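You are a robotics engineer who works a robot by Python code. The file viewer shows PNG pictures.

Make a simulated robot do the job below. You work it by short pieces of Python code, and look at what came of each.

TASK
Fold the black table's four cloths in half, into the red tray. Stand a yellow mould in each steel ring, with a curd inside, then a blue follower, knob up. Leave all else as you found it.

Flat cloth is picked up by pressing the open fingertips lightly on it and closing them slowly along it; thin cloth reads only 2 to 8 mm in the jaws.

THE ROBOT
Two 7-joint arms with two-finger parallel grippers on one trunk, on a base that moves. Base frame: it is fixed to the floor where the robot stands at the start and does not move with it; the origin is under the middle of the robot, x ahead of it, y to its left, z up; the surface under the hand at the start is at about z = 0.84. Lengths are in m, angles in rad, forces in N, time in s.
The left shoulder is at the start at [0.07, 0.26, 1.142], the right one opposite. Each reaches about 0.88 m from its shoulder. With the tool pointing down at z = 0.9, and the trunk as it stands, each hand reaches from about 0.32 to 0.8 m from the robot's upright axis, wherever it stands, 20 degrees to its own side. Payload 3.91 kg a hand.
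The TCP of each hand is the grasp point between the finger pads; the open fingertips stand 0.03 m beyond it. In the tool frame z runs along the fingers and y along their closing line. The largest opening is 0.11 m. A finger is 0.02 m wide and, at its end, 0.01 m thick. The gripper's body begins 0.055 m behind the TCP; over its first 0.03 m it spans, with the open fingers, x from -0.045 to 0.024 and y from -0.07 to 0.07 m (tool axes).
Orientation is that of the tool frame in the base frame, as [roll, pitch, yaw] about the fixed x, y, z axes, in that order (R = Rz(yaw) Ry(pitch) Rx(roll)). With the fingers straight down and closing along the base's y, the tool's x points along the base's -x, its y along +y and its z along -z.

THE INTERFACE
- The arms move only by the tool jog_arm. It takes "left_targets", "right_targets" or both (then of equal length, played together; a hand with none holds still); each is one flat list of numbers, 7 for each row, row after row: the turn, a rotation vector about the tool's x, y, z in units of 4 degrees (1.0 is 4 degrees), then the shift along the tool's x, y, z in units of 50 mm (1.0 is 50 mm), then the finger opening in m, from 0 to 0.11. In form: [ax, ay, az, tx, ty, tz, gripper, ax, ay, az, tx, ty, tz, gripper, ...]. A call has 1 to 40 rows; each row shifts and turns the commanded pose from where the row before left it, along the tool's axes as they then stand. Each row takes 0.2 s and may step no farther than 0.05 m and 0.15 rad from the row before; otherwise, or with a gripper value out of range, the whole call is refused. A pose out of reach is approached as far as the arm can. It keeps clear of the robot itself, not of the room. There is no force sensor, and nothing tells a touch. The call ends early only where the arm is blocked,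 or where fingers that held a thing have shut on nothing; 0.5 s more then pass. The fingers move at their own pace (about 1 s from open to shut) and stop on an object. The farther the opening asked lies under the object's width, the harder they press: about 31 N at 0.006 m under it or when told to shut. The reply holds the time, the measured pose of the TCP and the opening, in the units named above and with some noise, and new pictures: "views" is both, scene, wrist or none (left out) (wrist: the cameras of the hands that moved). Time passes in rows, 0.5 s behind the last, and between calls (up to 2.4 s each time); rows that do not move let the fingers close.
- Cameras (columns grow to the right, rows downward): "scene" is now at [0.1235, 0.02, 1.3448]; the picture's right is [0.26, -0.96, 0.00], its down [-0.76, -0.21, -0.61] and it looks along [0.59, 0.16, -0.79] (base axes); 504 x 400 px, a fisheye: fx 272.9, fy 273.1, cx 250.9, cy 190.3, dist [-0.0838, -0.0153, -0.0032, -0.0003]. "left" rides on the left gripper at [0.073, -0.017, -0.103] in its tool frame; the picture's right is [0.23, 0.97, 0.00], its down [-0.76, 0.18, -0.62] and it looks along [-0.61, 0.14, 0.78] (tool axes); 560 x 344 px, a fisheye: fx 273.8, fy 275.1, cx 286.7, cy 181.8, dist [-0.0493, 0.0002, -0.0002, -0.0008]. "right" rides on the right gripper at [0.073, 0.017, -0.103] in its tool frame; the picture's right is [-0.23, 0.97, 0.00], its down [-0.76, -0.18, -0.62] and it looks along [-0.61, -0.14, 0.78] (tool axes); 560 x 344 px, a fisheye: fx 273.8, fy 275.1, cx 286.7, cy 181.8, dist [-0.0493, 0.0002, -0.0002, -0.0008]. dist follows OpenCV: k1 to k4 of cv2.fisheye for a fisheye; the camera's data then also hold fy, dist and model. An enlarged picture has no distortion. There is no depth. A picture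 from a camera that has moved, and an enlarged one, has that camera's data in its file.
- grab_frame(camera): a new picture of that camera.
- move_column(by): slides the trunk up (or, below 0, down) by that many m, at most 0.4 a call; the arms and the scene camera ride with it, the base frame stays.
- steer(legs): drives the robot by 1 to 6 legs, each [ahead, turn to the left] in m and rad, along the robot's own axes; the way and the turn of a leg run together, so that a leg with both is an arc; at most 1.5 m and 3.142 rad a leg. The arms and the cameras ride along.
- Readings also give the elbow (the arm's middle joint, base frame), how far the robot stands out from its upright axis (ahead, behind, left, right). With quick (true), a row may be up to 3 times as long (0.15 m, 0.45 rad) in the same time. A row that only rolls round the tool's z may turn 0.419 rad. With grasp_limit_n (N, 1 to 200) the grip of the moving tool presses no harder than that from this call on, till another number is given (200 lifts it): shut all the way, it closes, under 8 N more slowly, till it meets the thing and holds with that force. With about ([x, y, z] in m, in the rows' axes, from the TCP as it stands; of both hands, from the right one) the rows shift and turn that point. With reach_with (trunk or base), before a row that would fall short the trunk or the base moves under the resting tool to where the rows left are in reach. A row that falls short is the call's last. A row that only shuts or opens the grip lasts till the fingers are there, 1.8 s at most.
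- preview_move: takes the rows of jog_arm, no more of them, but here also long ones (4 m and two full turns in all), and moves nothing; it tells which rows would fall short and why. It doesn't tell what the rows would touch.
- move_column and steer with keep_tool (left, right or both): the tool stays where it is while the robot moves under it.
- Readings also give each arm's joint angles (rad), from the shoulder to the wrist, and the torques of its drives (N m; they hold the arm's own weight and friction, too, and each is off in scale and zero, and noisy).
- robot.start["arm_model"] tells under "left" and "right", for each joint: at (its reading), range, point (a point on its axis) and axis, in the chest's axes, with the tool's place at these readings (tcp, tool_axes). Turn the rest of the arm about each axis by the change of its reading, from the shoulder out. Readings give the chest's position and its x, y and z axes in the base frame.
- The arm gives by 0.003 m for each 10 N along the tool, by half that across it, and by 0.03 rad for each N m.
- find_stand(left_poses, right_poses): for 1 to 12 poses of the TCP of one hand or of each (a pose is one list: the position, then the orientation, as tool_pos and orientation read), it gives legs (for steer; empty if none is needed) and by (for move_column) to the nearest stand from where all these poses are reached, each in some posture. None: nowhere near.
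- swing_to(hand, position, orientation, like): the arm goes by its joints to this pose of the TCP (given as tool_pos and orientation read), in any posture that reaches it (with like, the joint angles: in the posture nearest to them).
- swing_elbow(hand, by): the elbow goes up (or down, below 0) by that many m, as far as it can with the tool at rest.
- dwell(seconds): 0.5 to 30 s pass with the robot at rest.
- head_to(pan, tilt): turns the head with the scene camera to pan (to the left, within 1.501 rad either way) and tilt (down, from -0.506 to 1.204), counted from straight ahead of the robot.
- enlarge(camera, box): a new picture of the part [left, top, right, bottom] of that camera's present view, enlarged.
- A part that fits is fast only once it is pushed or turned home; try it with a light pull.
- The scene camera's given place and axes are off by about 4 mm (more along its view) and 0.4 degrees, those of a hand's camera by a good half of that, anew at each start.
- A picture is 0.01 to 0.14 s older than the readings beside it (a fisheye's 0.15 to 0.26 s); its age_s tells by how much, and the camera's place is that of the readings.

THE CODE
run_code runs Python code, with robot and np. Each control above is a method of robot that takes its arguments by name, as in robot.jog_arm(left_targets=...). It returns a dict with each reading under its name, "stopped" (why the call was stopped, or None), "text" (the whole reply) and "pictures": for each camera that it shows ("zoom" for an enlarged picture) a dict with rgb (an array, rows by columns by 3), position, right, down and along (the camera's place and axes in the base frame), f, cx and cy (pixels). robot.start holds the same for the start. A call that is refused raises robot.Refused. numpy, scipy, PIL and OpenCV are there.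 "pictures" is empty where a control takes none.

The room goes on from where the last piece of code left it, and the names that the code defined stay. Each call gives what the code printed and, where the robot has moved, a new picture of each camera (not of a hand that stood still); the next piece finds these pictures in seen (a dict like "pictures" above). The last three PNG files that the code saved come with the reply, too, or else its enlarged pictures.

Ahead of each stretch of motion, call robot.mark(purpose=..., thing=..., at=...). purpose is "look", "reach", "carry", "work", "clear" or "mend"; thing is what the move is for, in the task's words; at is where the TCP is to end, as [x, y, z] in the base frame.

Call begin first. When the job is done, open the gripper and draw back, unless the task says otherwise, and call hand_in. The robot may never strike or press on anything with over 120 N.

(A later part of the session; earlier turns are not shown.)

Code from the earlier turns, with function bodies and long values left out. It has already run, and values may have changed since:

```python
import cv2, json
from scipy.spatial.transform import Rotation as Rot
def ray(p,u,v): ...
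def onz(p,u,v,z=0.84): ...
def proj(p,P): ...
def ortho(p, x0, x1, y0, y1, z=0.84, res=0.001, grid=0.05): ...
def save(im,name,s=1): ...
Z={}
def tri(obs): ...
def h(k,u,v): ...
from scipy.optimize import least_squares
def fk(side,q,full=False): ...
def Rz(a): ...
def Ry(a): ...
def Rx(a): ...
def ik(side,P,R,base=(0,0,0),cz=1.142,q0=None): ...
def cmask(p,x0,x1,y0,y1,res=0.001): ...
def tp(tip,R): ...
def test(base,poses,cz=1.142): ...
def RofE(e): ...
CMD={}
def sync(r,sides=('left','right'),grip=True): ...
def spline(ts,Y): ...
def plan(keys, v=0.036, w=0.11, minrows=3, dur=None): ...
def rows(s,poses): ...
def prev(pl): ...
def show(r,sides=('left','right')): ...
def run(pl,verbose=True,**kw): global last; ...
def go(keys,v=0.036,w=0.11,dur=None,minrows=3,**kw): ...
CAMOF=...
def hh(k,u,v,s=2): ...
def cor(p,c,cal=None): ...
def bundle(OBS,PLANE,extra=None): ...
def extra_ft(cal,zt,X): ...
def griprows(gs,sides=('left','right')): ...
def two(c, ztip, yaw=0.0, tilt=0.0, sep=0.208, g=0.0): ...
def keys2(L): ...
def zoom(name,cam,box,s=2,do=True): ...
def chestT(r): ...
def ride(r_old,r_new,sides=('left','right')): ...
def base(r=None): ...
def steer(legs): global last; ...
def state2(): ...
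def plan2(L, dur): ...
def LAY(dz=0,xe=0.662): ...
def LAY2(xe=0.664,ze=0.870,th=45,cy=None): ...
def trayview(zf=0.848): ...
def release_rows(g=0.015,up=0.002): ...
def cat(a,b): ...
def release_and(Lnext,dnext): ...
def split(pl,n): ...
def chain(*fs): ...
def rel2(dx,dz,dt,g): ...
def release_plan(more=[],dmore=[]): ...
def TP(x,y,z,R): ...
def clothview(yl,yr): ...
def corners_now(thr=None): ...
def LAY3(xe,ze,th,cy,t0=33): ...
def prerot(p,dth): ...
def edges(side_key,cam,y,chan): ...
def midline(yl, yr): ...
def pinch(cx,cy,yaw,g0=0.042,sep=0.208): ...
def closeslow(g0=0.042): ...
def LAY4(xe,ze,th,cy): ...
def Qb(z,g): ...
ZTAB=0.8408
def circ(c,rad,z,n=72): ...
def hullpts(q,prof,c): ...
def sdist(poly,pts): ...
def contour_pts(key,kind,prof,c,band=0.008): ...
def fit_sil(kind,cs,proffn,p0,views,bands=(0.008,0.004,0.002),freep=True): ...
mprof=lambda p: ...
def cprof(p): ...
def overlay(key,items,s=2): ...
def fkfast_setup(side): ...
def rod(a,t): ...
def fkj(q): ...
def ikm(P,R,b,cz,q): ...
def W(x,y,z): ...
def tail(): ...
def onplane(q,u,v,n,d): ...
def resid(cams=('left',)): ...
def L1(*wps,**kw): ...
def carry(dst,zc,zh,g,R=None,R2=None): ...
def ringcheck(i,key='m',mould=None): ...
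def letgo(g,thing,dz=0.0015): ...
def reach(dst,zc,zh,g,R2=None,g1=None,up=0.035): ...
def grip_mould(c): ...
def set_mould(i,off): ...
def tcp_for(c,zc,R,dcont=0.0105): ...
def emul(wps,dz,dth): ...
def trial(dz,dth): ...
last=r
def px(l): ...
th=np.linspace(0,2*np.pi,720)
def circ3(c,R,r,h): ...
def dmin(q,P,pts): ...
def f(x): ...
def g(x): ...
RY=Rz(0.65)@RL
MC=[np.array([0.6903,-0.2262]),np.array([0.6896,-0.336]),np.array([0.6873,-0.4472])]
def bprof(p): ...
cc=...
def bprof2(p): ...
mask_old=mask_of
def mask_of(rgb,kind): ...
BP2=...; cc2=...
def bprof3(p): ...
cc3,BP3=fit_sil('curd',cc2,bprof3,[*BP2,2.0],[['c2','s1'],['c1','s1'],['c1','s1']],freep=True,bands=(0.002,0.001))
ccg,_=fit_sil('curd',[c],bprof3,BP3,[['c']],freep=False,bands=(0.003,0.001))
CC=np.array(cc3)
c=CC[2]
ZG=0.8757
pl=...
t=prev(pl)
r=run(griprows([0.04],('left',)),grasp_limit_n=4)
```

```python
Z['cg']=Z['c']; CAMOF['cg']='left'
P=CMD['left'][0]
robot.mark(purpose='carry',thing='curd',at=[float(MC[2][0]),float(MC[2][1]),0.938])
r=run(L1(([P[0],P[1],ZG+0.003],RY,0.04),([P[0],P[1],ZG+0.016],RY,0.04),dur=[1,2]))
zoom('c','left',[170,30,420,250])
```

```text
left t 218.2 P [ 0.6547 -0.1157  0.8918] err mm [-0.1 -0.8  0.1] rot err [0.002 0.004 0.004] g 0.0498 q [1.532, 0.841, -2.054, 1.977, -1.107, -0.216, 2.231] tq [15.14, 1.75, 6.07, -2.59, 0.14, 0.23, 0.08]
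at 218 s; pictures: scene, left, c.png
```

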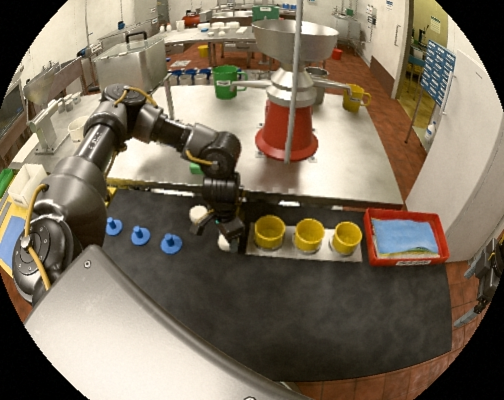

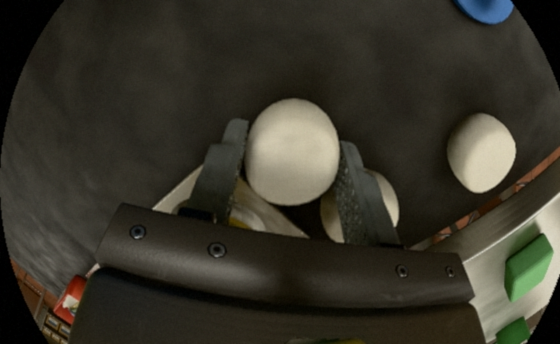

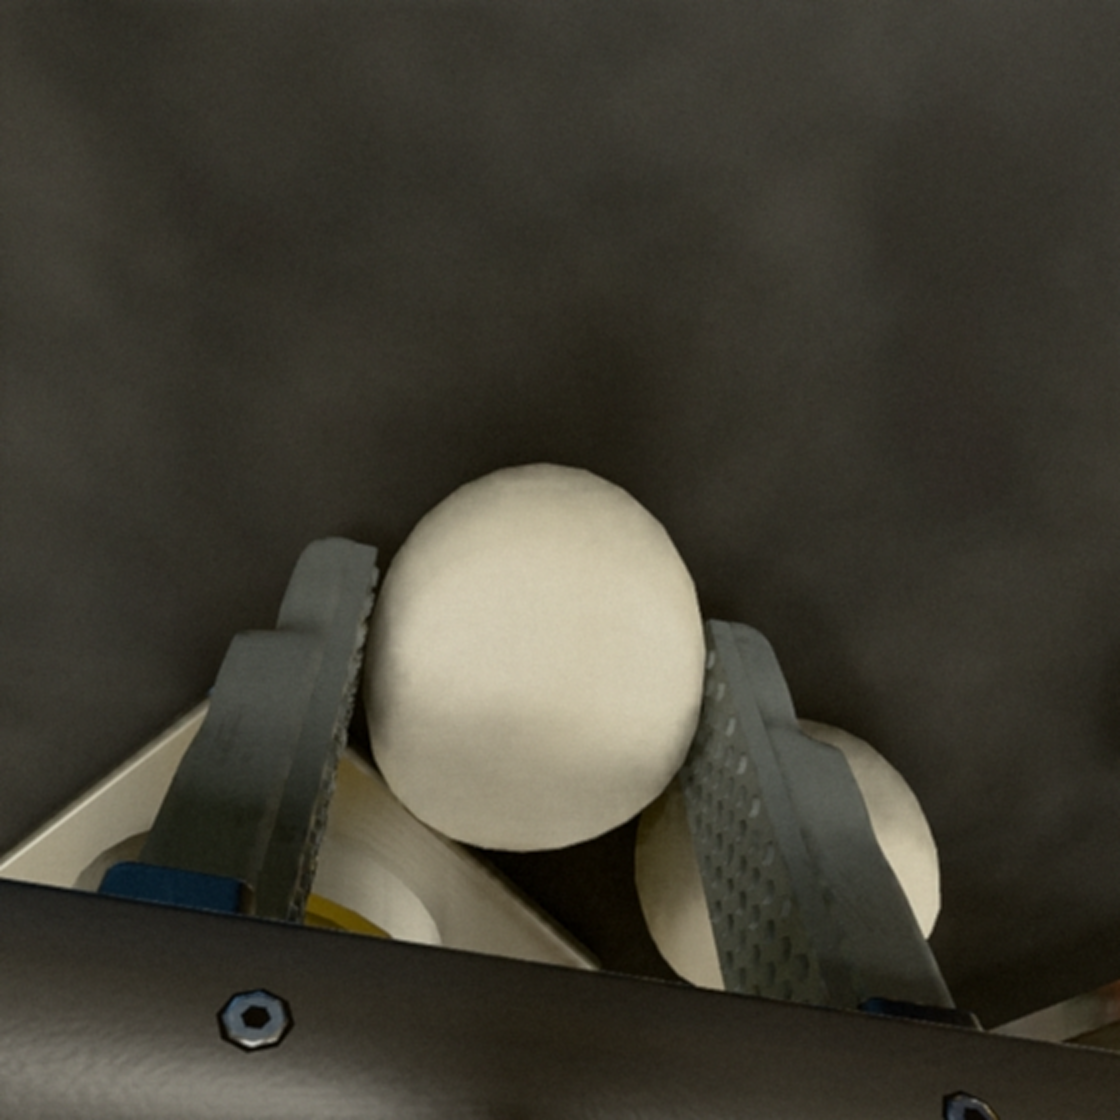

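```python
Z['ch']=Z['c']; CAMOF['ch']='left'
r_=robot.grab_frame(camera='left'); print(r_['text'])
zoom('c','left',[170,30,420,250]); zoom('s1','scene',[200,215,260,265])
```

```text
taken
at 218 s; pictures: c.png, s1.png
```

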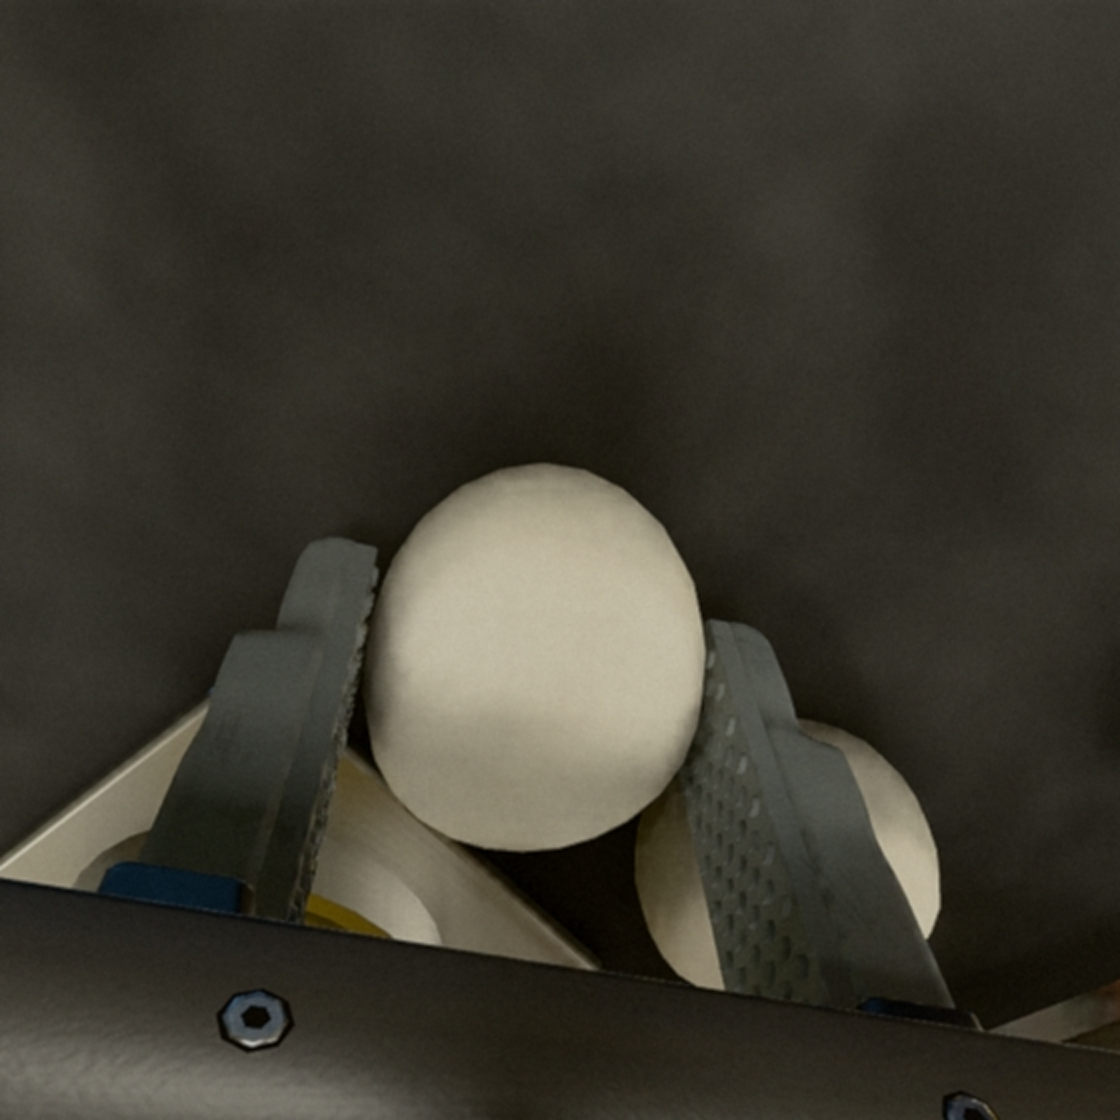

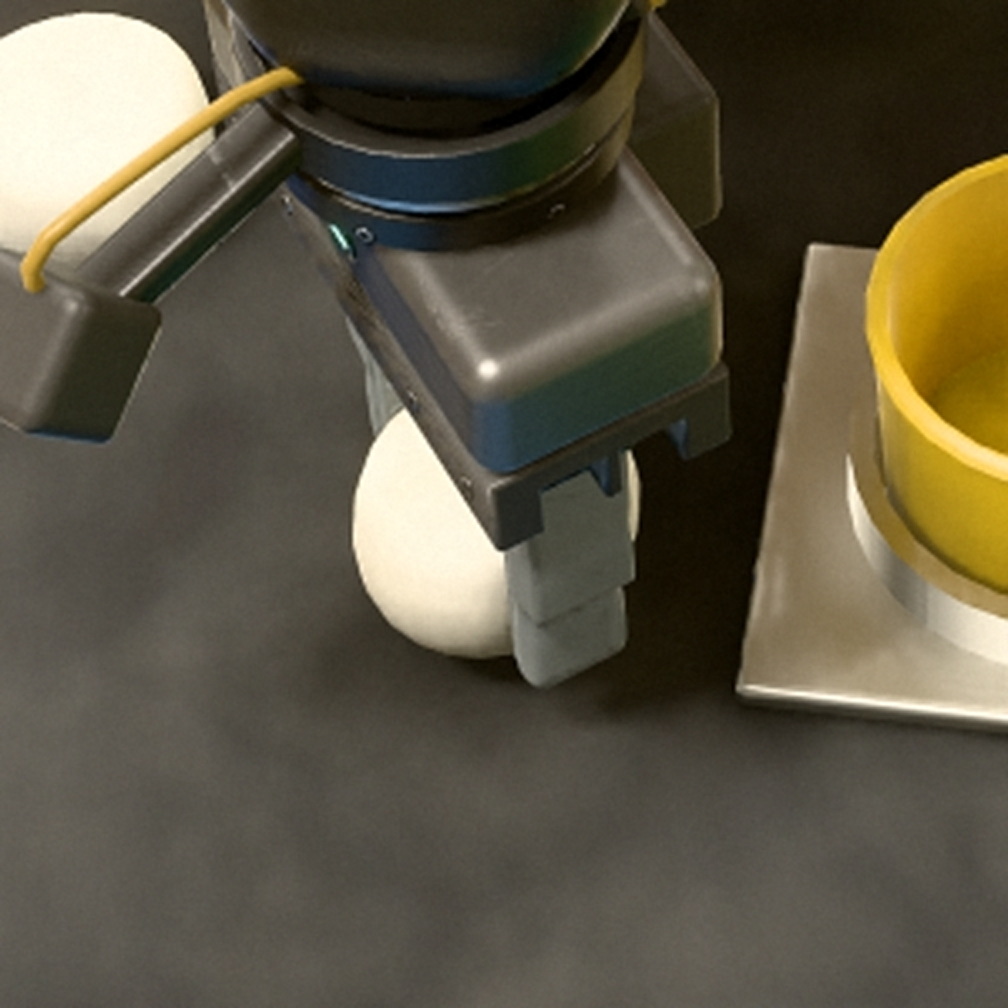

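```python
def carry_soft(dst,zc,zh,g,R=None,R2=None,v=0.036):
    P=CMD['left'][0]; R=CMD['left'][1] if R is None else R; R2=R if R2 is None else R2
    d=np.array(dst)-P[:2]; n=np.linalg.norm(d); u=d/n
    return L1(([*(P[:2]+u*0.005),zc-0.018],R,g),([*(P[:2]+u*min(0.05,n*0.3)),zc],R,g),([*(np.array(dst)-u*min(0.04,n*0.25)),zc-0.002],R2,g),([*dst,zh],R2,g),v=v,dur=[3.5,2.5,0,3.5])
off=CC[2]-np.array(last['left_tool_pos'][:2]); off=off-(off@RY[:2,1])*RY[:2,1]; print(off)
pl=carry_soft(MC[2]-off,0.965,0.951,0.04)
print(np.round([np.linalg.norm(np.array(b[0])-np.array(a[0])) for a,b in zip([CMD['left']]+pl['left'][:-1],pl['left'])],3))
t=prev(pl); print(t); assert 'every row' in t
r=run(pl)
zoom('c','left',[170,30,420,250]); zoom('s1','scene',[290,205,380,270])
```

```text
[-0.00048742  0.00064117]
[0.008 0.019 0.02  0.013 0.018 0.023 0.025 0.034 0.04  0.042 0.041 0.035
 0.026 0.017 0.015 0.012 0.005]
every row is in reach
left t 222.0 P [ 0.6881 -0.4492  0.9506] err mm [ 0.3 -1.4 -0.4] rot err [0.003 0.003 0.004] g 0.0498 q [1.587, -0.052, -1.991, 0.956, -1.23, 0.251, 2.189] tq [22.69, 2.02, 5.08, -5.46, 0.19, 0.01, 0.19]
at 222 s; pictures: scene, left, c.png, s1.png
```

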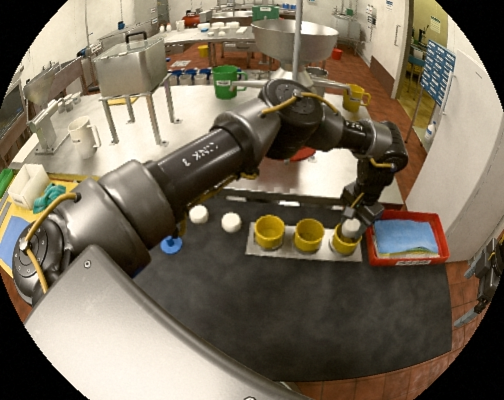

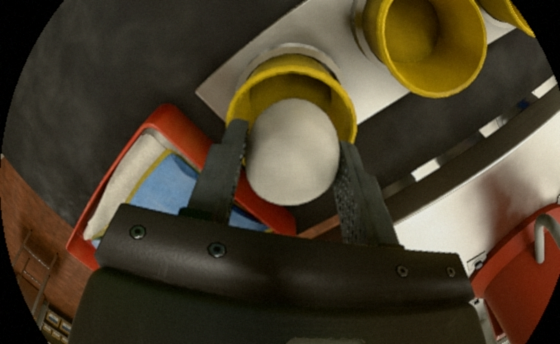

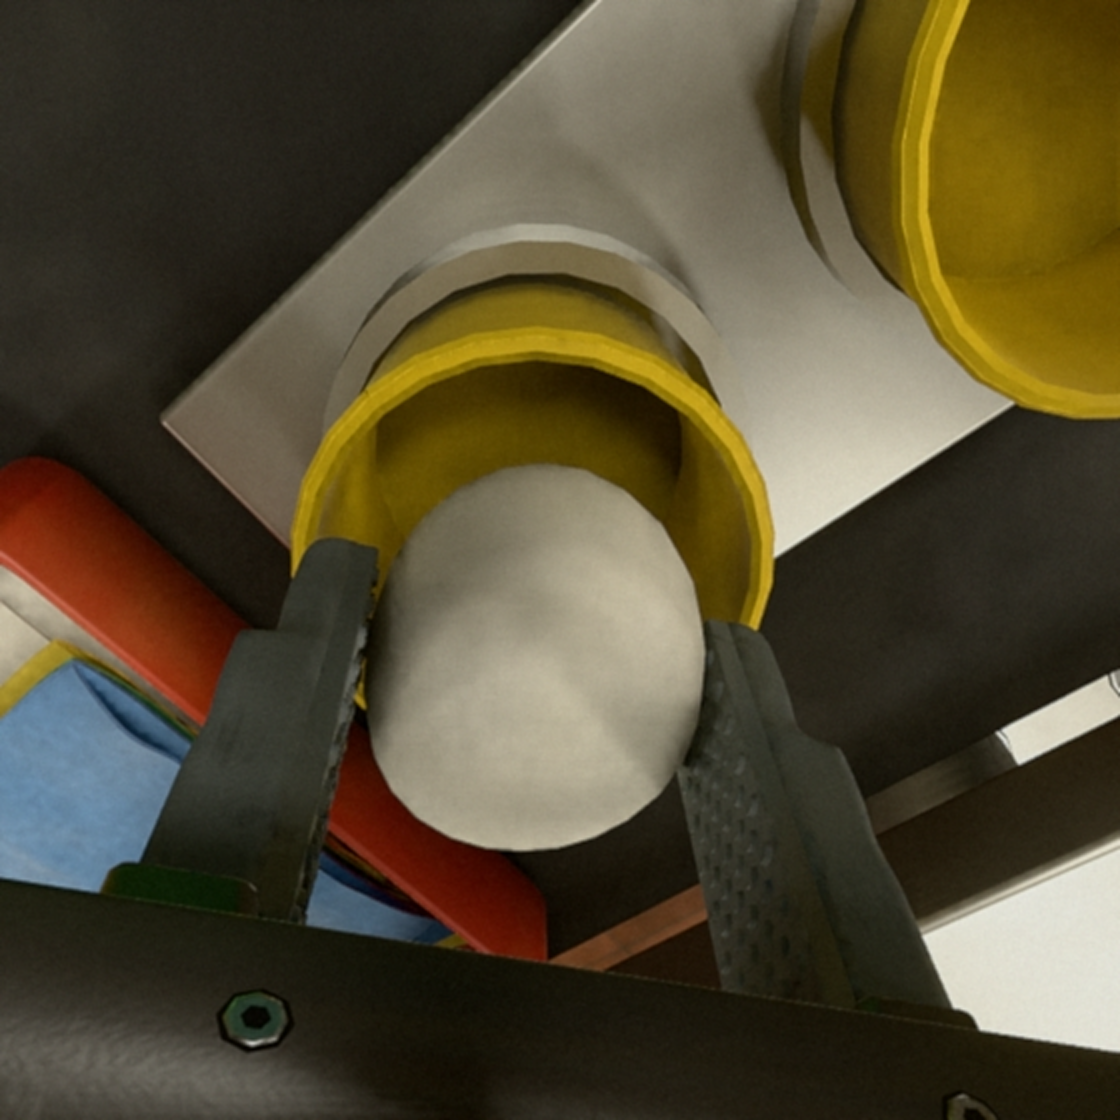

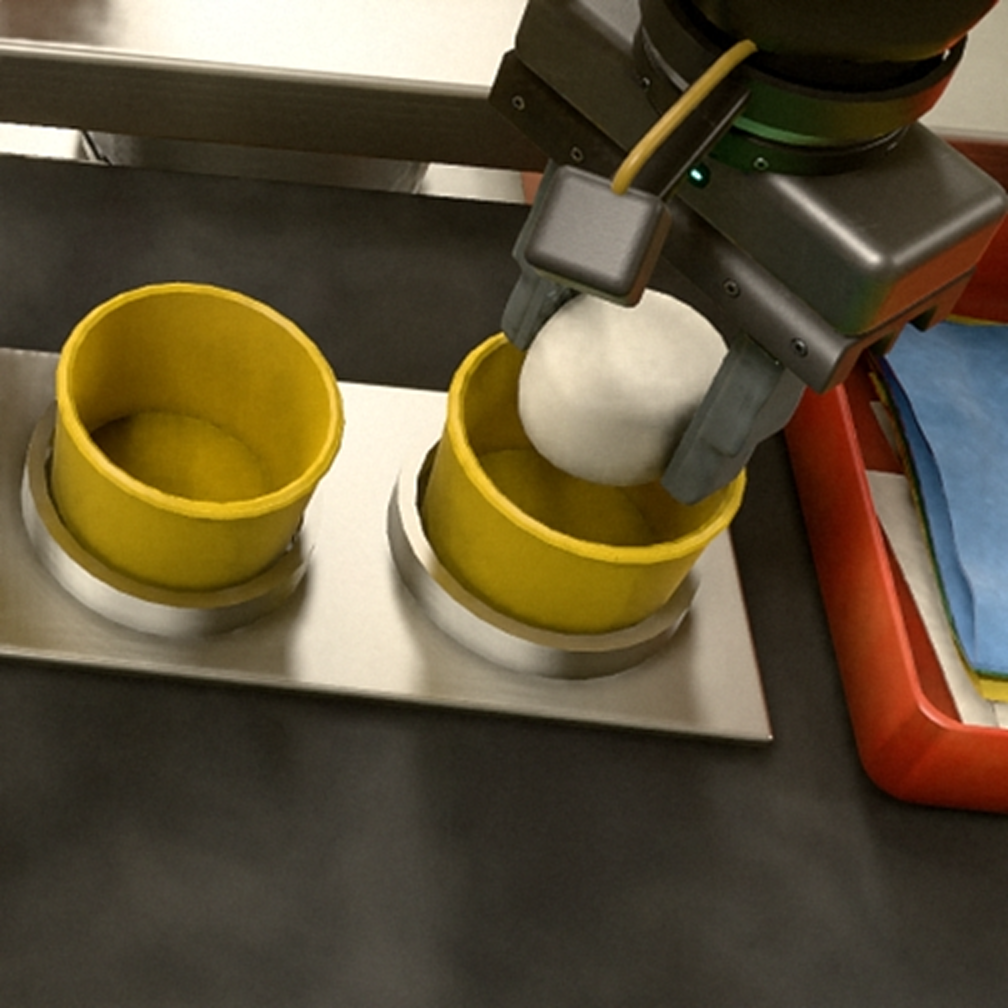

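```python
def rimfit(key,c0,z=0.9062,r0=0.0402,band=0.004,show_=True):
    # outer edge of the yellow rim against a non-yellow ground, plus inner edge by brightness step
    q=cor(Z[key],CAMOF[key]); im=Z[key]['rgb']; hsv=cv2.cvtColor(im,cv2.COLOR_RGB2HSV).astype(np.float32)
    yel=((hsv[...,0]>=15)&(hsv[...,0]<=34)&(hsv[...,1]>170)&(hsv[...,2]>45)).astype(np.float32); yel=cv2.GaussianBlur(yel,(0,0),0.7)
    V=cv2.GaussianBlur(hsv[...,2],(0,0),0.7)
    c=np.array(c0,float); ri=0.0365
    for it in range(3):
        O=[];I=[]
        for a in np.linspace(0,2*np.pi,180,endpoint=False):
            u=np.array([np.cos(a),np.sin(a)])
            rs=np.linspace(r0-band,r0+band,41); Pn=np.c_[c+rs[:,None]*u,np.full(41,z)]; uv=proj(q,Pn).astype(np.float32)
            if (uv<2).any() or (uv>np.array(im.shape[1::-1])-3).any(): continue
            y=cv2.remap(yel,uv[None,:,0],uv[None,:,1],cv2.INTER_LINEAR)[0]
            if y[:6].min()>0.8 and y[-6:].max()<0.2: O.append(c+u*rs[np.argmax(y<0.5)])
            rs=np.linspace(ri-0.0025,ri+0.0025,41); Pn=np.c_[c+rs[:,None]*u,np.full(41,z)]; uv=proj(q,Pn).astype(np.float32)
            y=cv2.remap(yel,uv[None,:,0],uv[None,:,1],cv2.INTER_LINEAR)[0]; v=cv2.remap(V,uv[None,:,0],uv[None,:,1],cv2.INTER_LINEAR)[0]
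            dv=v[4:]-v[:-4]
            if y[22:].min()>0.8 and dv.max()>12 and (q['position'][:2]-c)@u>0: I.append(c+u*rs[np.argmax(dv)+2])
        O=np.array(O); I=np.array(I)
        f=lambda x: np.r_[np.linalg.norm(O-x[:2],axis=1)-x[2],np.linalg.norm(I-x[:2],axis=1)-(x[2]-0.0036),(x[2]-r0)*3]
        s=least_squares(f,[*c,r0],loss='soft_l1',f_scale=0.0003,x_scale=0.001); c=s.x[:2]
    print('rim',key,s.x.round(4),len(O),len(I),'rms',np.sqrt(np.median(s.fun**2)).round(5))
    if show_: save(overlay(key,[(c,s.x[2],z),(c,s.x[2]-0.0036,z)]),'a.png',1)
    return c
m=rimfit('c',MC[2]); m2=rimfit('s1',MC[2],show_=False)
# curd centre in hand: silhouette
q=cor(Z['c'],'left'); Pn=np.array(last['left_tool_pos']); Rn=Rot.from_euler('xyz',last['left_orientation']).as_matrix()
pts=px([(545,463),(480,477),(430,513),(393,570),(372,640),(368,720),(385,782),(425,825),(475,846),(535,851),(600,833),(650,798),(688,750),(705,690),(700,615),(675,545),(630,493),(590,471)])
def f(x):
    Pts=np.vstack([np.stack([(r_*x[3]/0.0288)*np.cos(th[::8]),(r_*x[4]/0.0288)*np.sin(th[::8]),np.full(90,-(z_-0.8536))],1) for r_,z_ in bprof3(BP3)])
    W=Pn+(Pts+x[:3])@Rn.T; uv=proj(q,W)
    from scipy.spatial import ConvexHull
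    return np.r_[sdist(uv[ConvexHull(uv).vertices],pts),(x[3]-0.0288)*3000]
s=least_squares(f,[0,0,0.024,0.0288,0.026],x_scale=0.001,diff_step=1e-3); print(s.x.round(4),s.fun.round(1)); print('curd centre',Pn+Rn@s.x[:3])
```

```text
rim c [ 0.6877 -0.4486  0.0411] 52 72 rms 0.00054
rim s1 [ 0.6885 -0.4482  0.0416] 46 72 rms 0.00033
[-0.0003  0.0002  0.0219  0.0288  0.0248] [-0.1  0.2  0.4 -0.7 -1.5  0.2  1.6  1.2 -0.3 -0.7 -1.  -1.   0.5  1.2
 -0.   0.1 -0.1 -0.2  0. ]
curd centre [ 0.68840686 -0.4492461   0.92874396]
at 222 s; pictures: a.png
```

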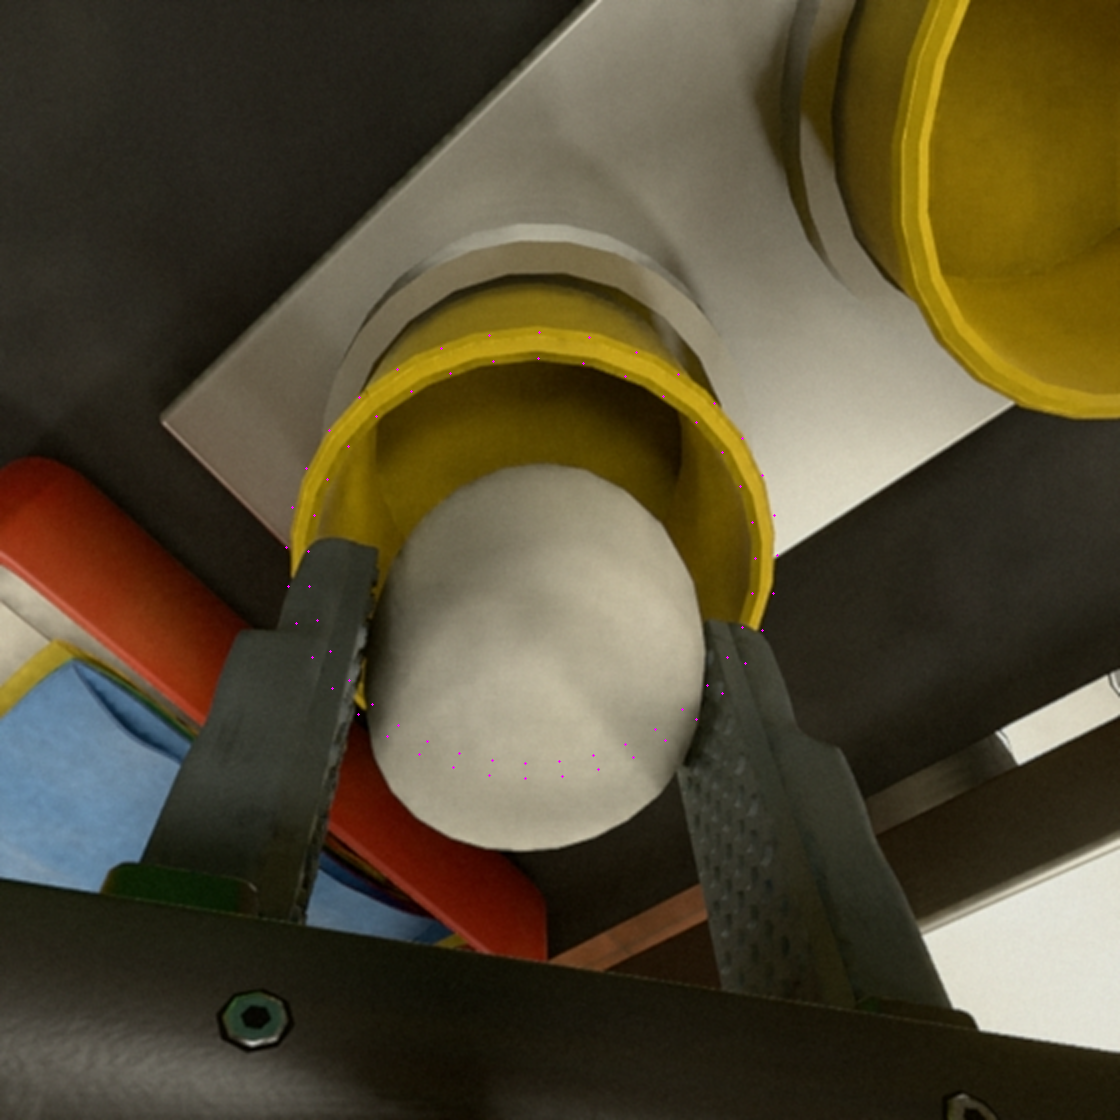

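```python
MC[2]=np.array([0.688,-0.4484])
P=CMD['left'][0]; t=P[:2]+(MC[2]-np.array([0.6884,-0.4492]))
r=run(L1(([*t,0.9384],RY,0.04),dur=[2]))
assert r['left_tool_pos'][2]>0.9372
r=letgo(0.068,'curd')
zoom('c','left',[170,30,420,250]); zoom('s1','scene',[290,205,380,270])
```

```text
left t 223.0 P [ 0.6874 -0.4487  0.9377] err mm [ 0.  -1.7 -0.7] rot err [0.003 0.001 0.006] g 0.0498 q [1.562, -0.054, -1.997, 0.944, -1.216, 0.239, 2.185] tq [22.82, 1.79, 5.17, -5.63, 0.09, 0.09, 0.15]
at 224 s; pictures: scene, left, c.png, s1.png
```

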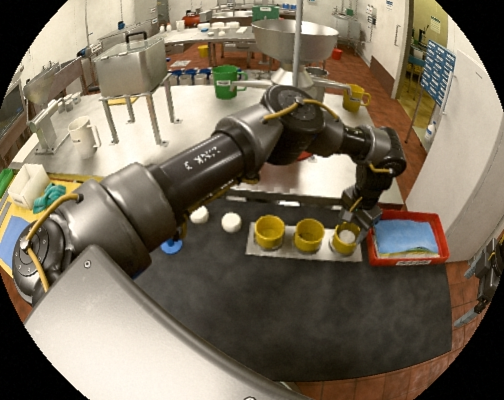

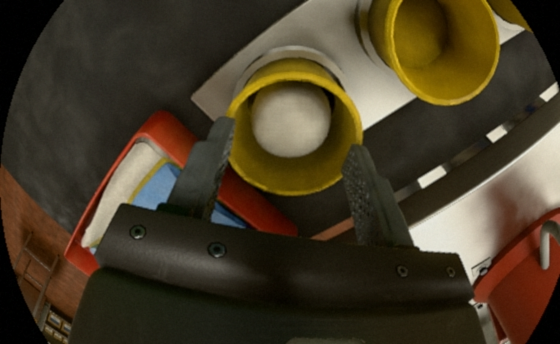

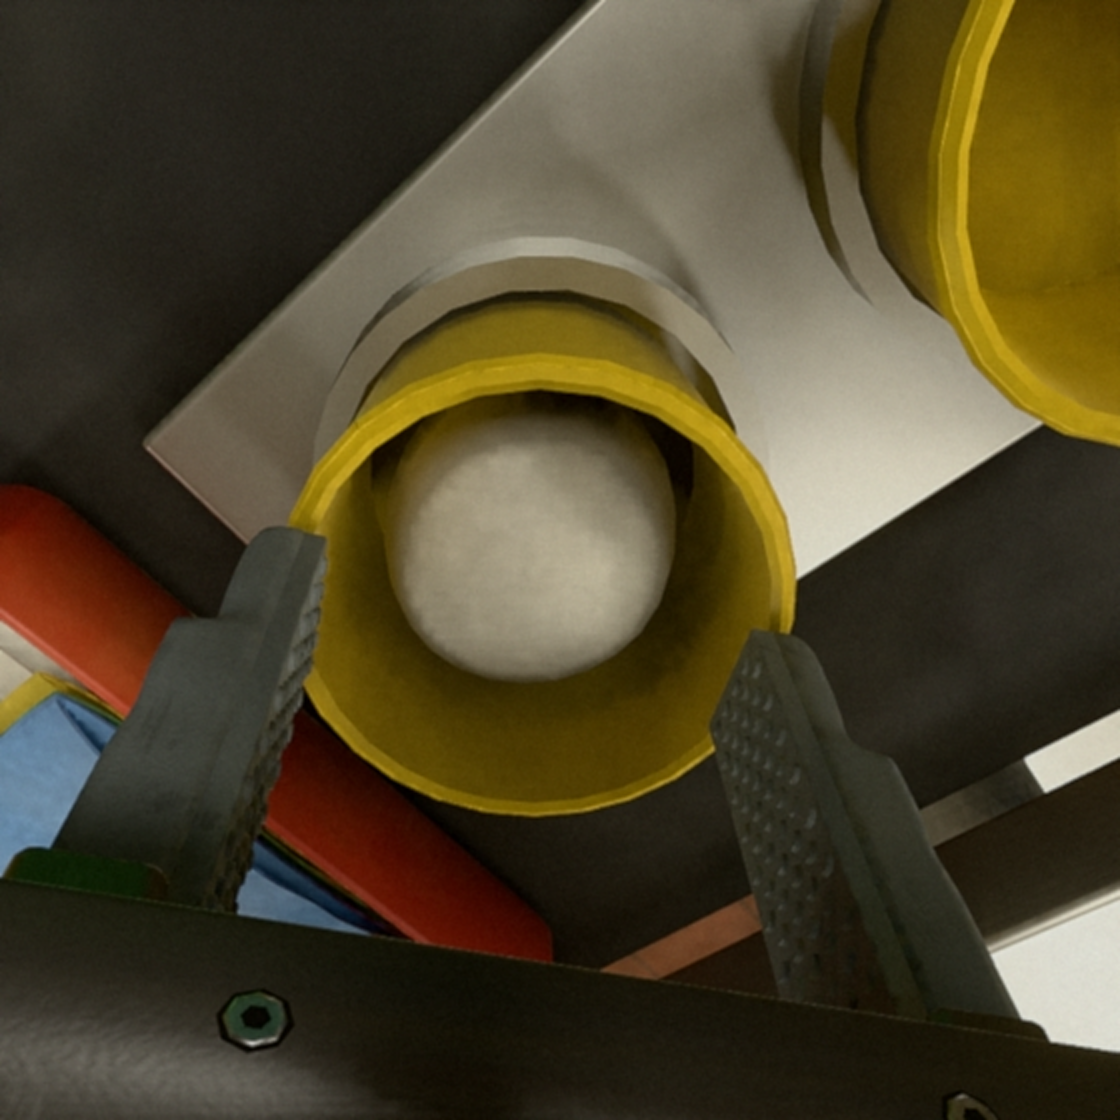

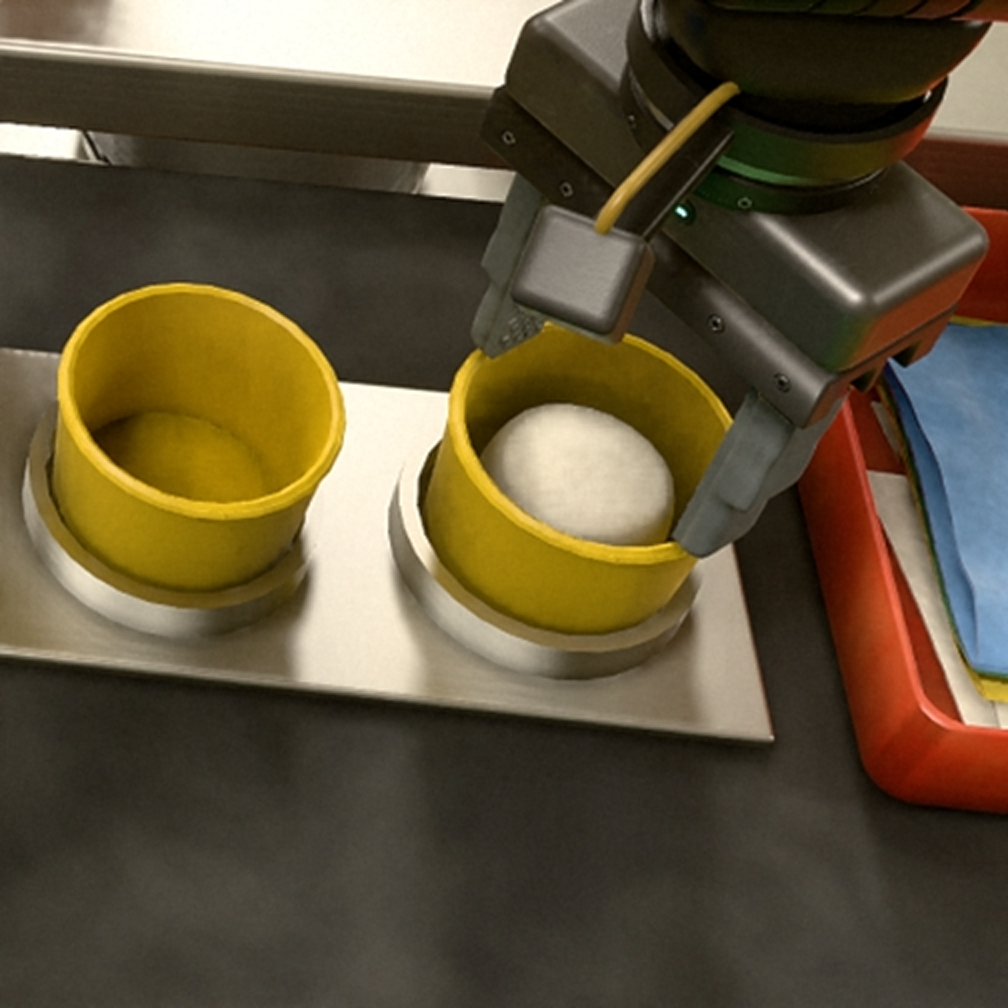

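```python
MC[2]=rimfit('c',MC[2],show_=False)
def bprofM(p): return [(r_,z_+0.0087) for r_,z_ in bprof3(p)]
save(overlay('c',[(MC[2],r_,z_) for r_,z_ in bprofM(BP3)[::6]]),'b.png',1)
P=CMD['left'][0]; c=CC[1]; d=c-P[:2]; u=d/np.linalg.norm(d)
pl=L1(([*(P[:2]+u*0.012),0.953],RY,0.068),([*(P[:2]+u*0.06),0.958],RY,0.072),([*(c-u*0.04),0.955],RY,0.072),([*(c+[0,0.0005]),0.912],RY,0.072),v=0.044,dur=[1.5,1.5,0,3.5])
t=prev(pl); print(t); assert 'every row' in t
print(np.round([p[0] for p in pl['left']],3))
robot.mark(purpose='reach',thing='curd',at=[float(c[0]),float(c[1]),ZG])
r=run(pl)
zoom('c','left',[170,30,420,250],do=False)
cc,_=fit_sil('curd',[c],bprof3,BP3,[['c']],freep=False,bands=(0.004,0.002,0.001))
save(overlay('c',[(cc[0],r_,z_) for r_,z_ in bprof3(BP3)[::6]]),'a.png',1)
```

```text
rim c [ 0.6871 -0.4473  0.0403] 103 75 rms 0.00015
every row is in reach
[[ 0.688 -0.442  0.947]
 [ 0.69  -0.429  0.955]
 [ 0.694 -0.397  0.958]
 [ 0.699 -0.36   0.958]
 [ 0.705 -0.316  0.958]
 [ 0.711 -0.267  0.957]
 [ 0.717 -0.221  0.957]
 [ 0.722 -0.181  0.956]
 [ 0.726 -0.153  0.955]
 [ 0.728 -0.137  0.949]
 [ 0.73  -0.124  0.935]
 [ 0.731 -0.114  0.919]
 [ 0.732 -0.11   0.912]]
left t 226.5 P [ 0.732  -0.1107  0.9123] err mm [ 0.3 -0.8  0.3] rot err [ 0.002  0.004 -0.006] g 0.0717 q [1.613, 0.829, -2.072, 1.724, -1.105, -0.038, 2.009] tq [15.94, 1.75, 6.45, -3.2, 0.14, -0.02, 0.06]
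curd centres [[0.7295, -0.1102]] par [0.0288 0.8664 0.002  1.9408] rms 0.0004
at 226 s; pictures: scene, left, b.png, a.png
```

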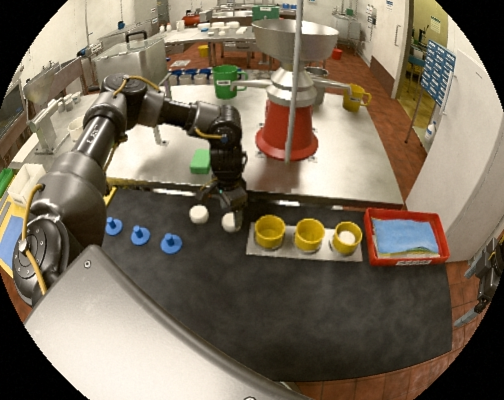

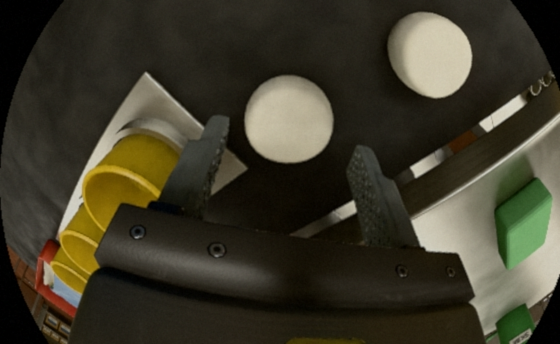

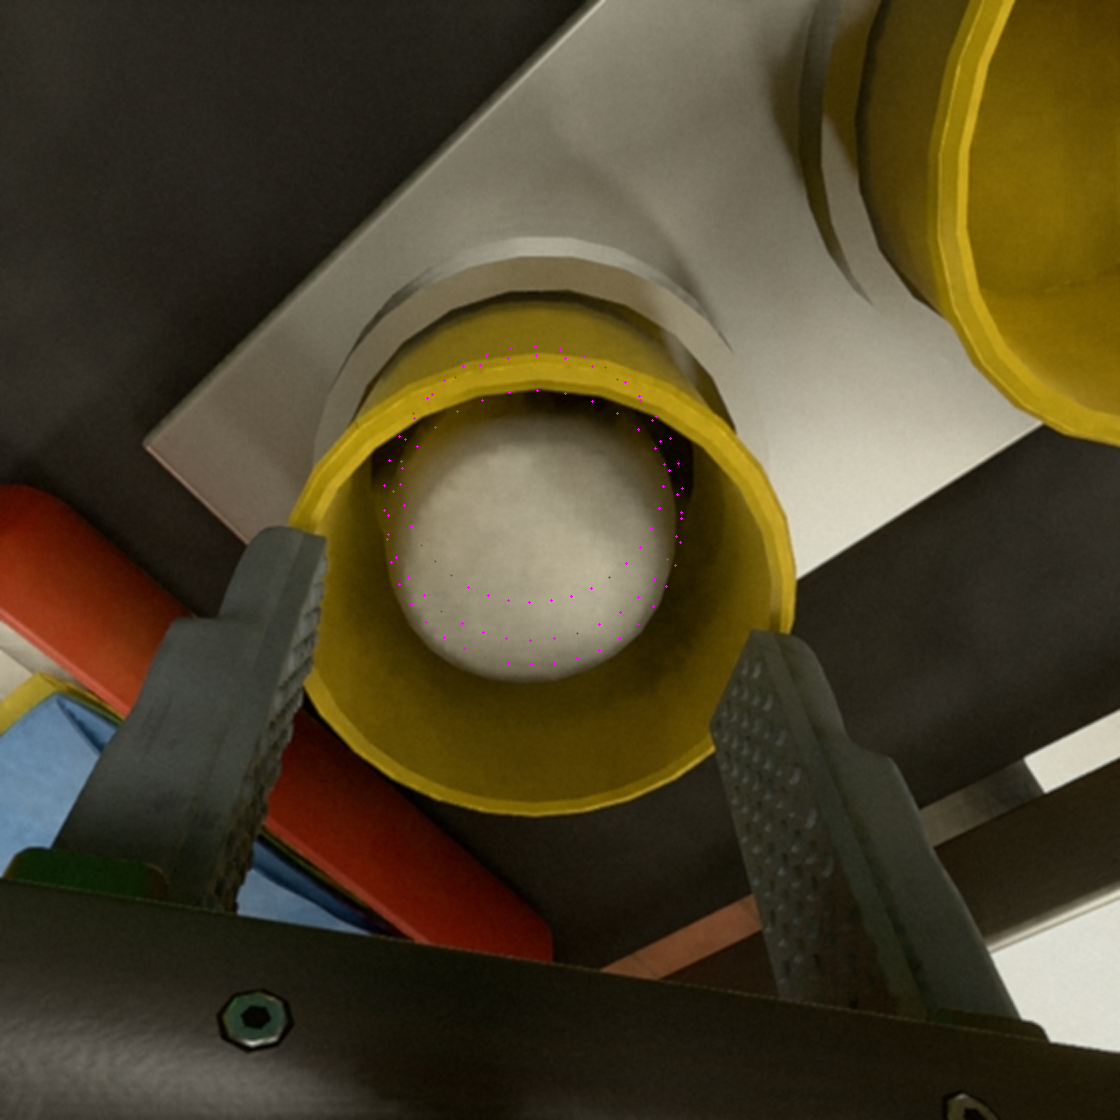

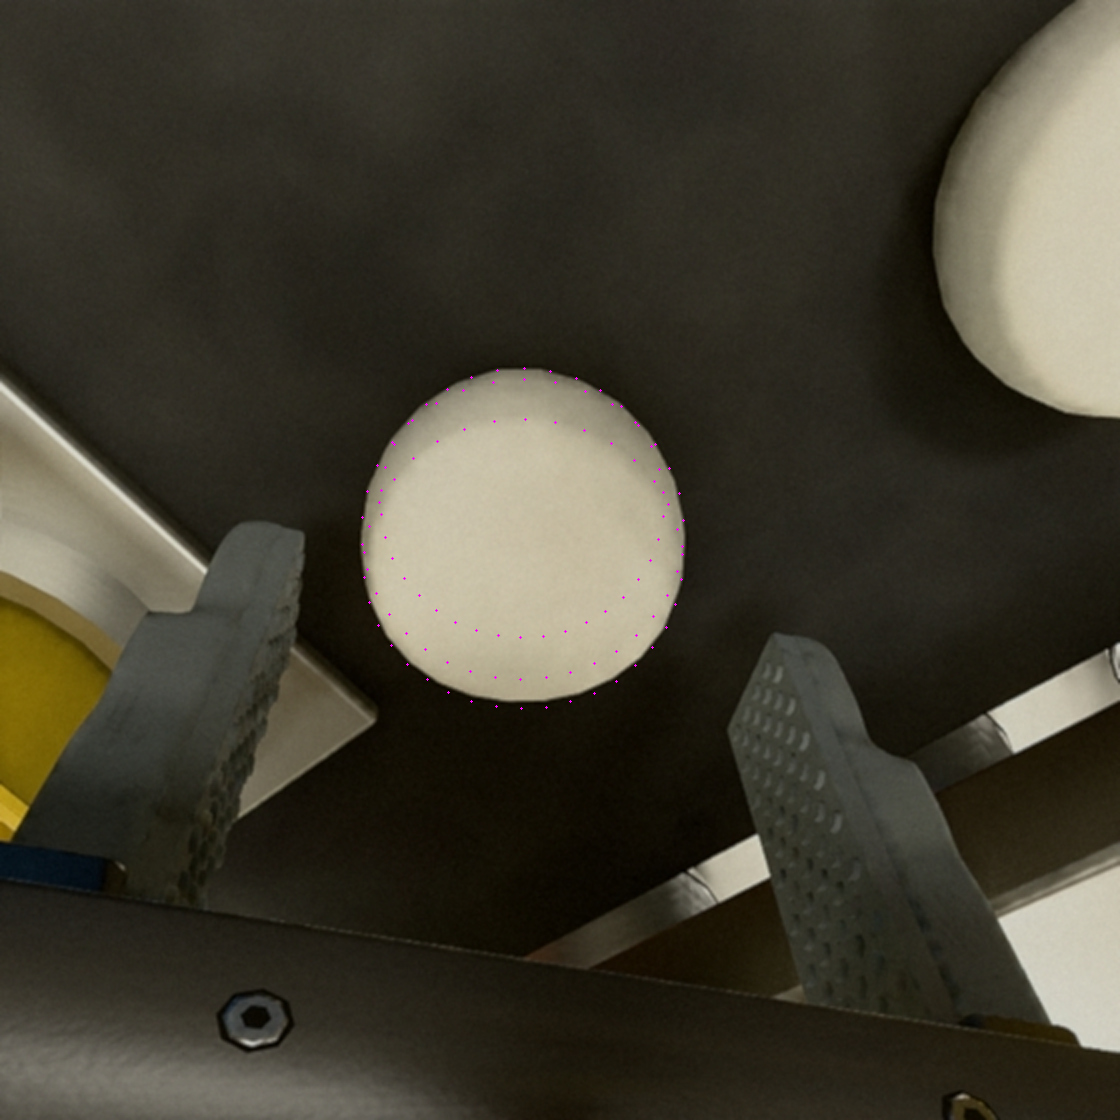

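```python
zoom('s1','scene',[325,215,370,260],do=False)
k=np.array([0.6871,-0.4473])+0.0035*np.array([0.605,-0.796])
save(overlay('s1',[(k,r_,z_) for r_,z_ in bprofM(BP3)[6::6]]),'a.png',1)
save(ortho(cor(Z['s1'],'scene'),0.687-0.05,0.687+0.05,-0.447-0.05,-0.447+0.05,z=0.875,res=0.00014,grid=0.01),'o.png',1)
```

```text
at 226 s; pictures: a.png, o.png
```

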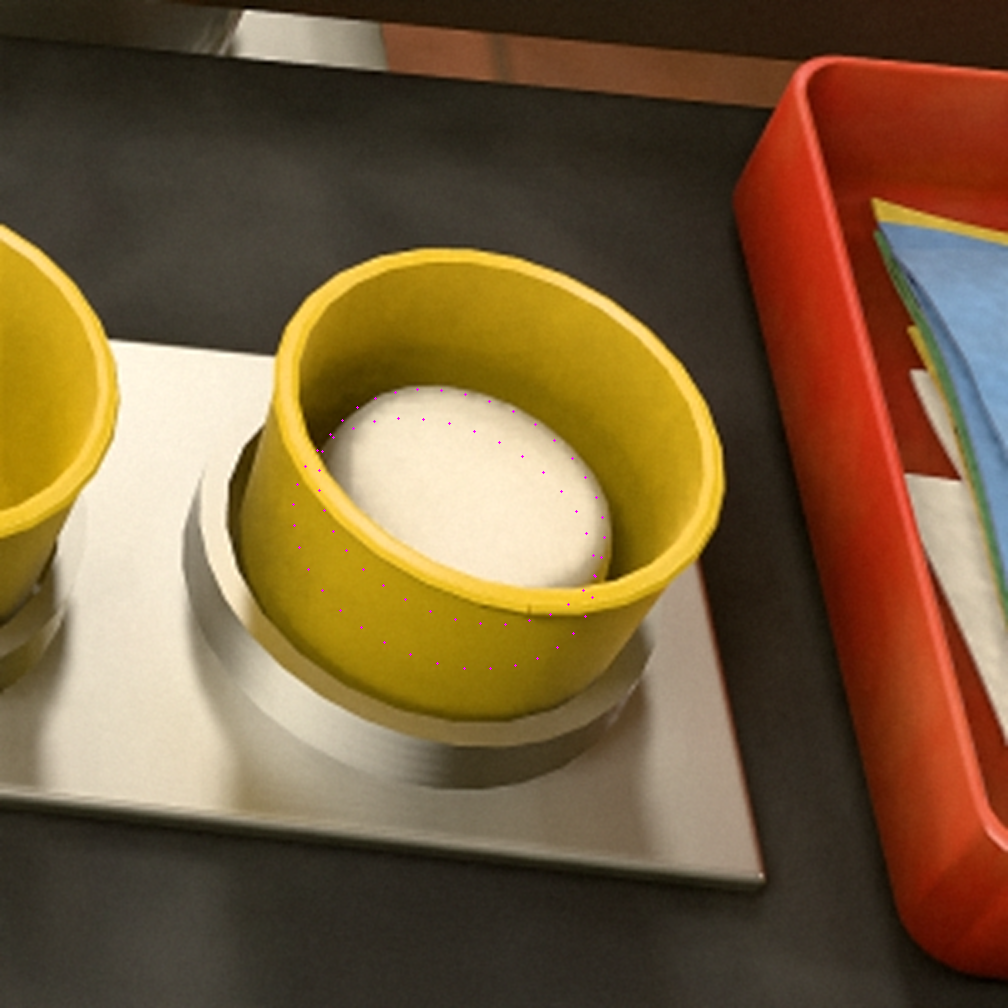

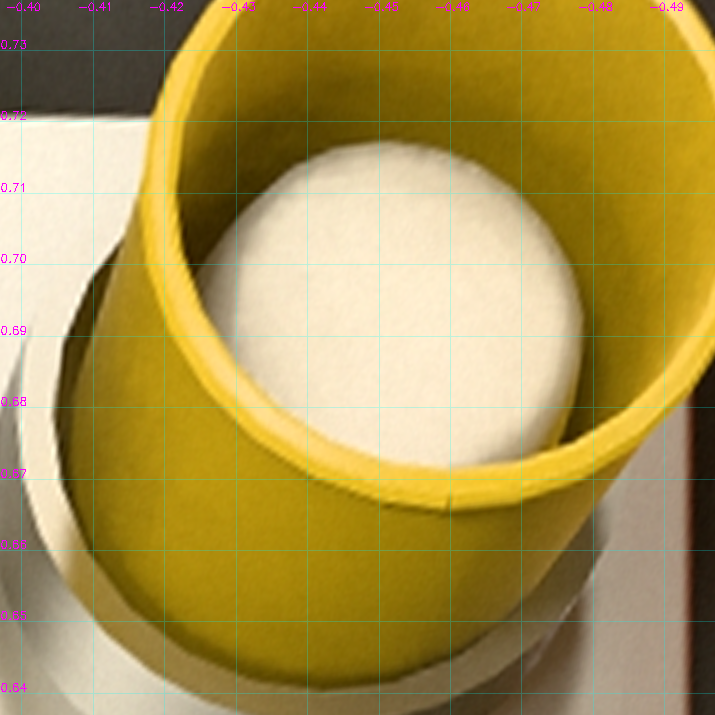

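```python
def take_curd(c):
    e=np.array(last['left_tool_pos'][:2])-CMD['left'][0][:2]
    r=run(L1(([*(c-0.7*e),ZG],RY,0.068),dur=[4]))
    assert abs(r['left_tool_pos'][2]-ZG)<0.0015
    r=run(griprows([0.04],('left',)),grasp_limit_n=4)
    assert 0.047<r['left_grip_width']<0.057
    return r
def carry_curd(dst,zc=0.965,zh=0.951,g=0.04):
    P=CMD['left'][0]; R=RY
    d=np.array(dst)-P[:2]; n=np.linalg.norm(d); u=d/n
    a=L1(([P[0],P[1],ZG+0.003],R,g),([P[0],P[1],ZG+0.017],R,g),([*(P[:2]+u*0.005),zc-0.018],R,g),([*(P[:2]+u*min(0.05,n*0.3)),zc],R,g),([*(np.array(dst)-u*min(0.04,n*0.25)),zc-0.002],R,g),([*dst,zh],R,g),v=0.036,dur=[1.5,2,3.5,2.5,0,3.5])
    return a
c=np.array([0.7298,-0.1102])
robot.mark(purpose='reach',thing='curd',at=[float(c[0]),float(c[1]),ZG])
take_curd(c)
pl=carry_curd(MC[1]+[0,0.001])
print(np.round([p[0] for p in pl['left']],3))
t=prev(pl); print(t); assert 'every row' in t
zoom('c','left',[170,30,420,250])
```

```text
left t 227.6 P [ 0.7297 -0.111   0.8757] err mm [ 0.1 -1.3  0. ] rot err [0.003 0.004 0.003] g 0.0686 q [1.527, 0.808, -2.073, 1.669, -1.045, -0.075, 1.986] tq [16.04, 2.81, 5.95, -3.66, 0.21, 0.07, 0.05]
left t 229.2 P [ 0.7303 -0.1107  0.8758] err mm [ 0.7 -1.   0.1] rot err [0.003 0.001 0.003] g 0.0535 q [1.527, 0.808, -2.073, 1.667, -1.045, -0.079, 1.984] tq [15.91, 1.47, 5.93, -4.06, 0.22, 0.01, 0.1]
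[[ 0.73  -0.11   0.877]
 [ 0.73  -0.11   0.881]
 [ 0.73  -0.11   0.888]
 [ 0.73  -0.11   0.898]
 [ 0.729 -0.111  0.914]
 [ 0.729 -0.112  0.932]
 [ 0.729 -0.114  0.946]
 [ 0.727 -0.124  0.956]
 [ 0.723 -0.145  0.964]
 [ 0.719 -0.17   0.965]
 [ 0.712 -0.208  0.965]
 [ 0.705 -0.25   0.964]
 [ 0.698 -0.285  0.963]
 [ 0.695 -0.304  0.962]
 [ 0.692 -0.32   0.958]
 [ 0.69  -0.331  0.953]
 [ 0.69  -0.335  0.951]]
every row is in reach
at 229 s; pictures: scene, left, c.png
```

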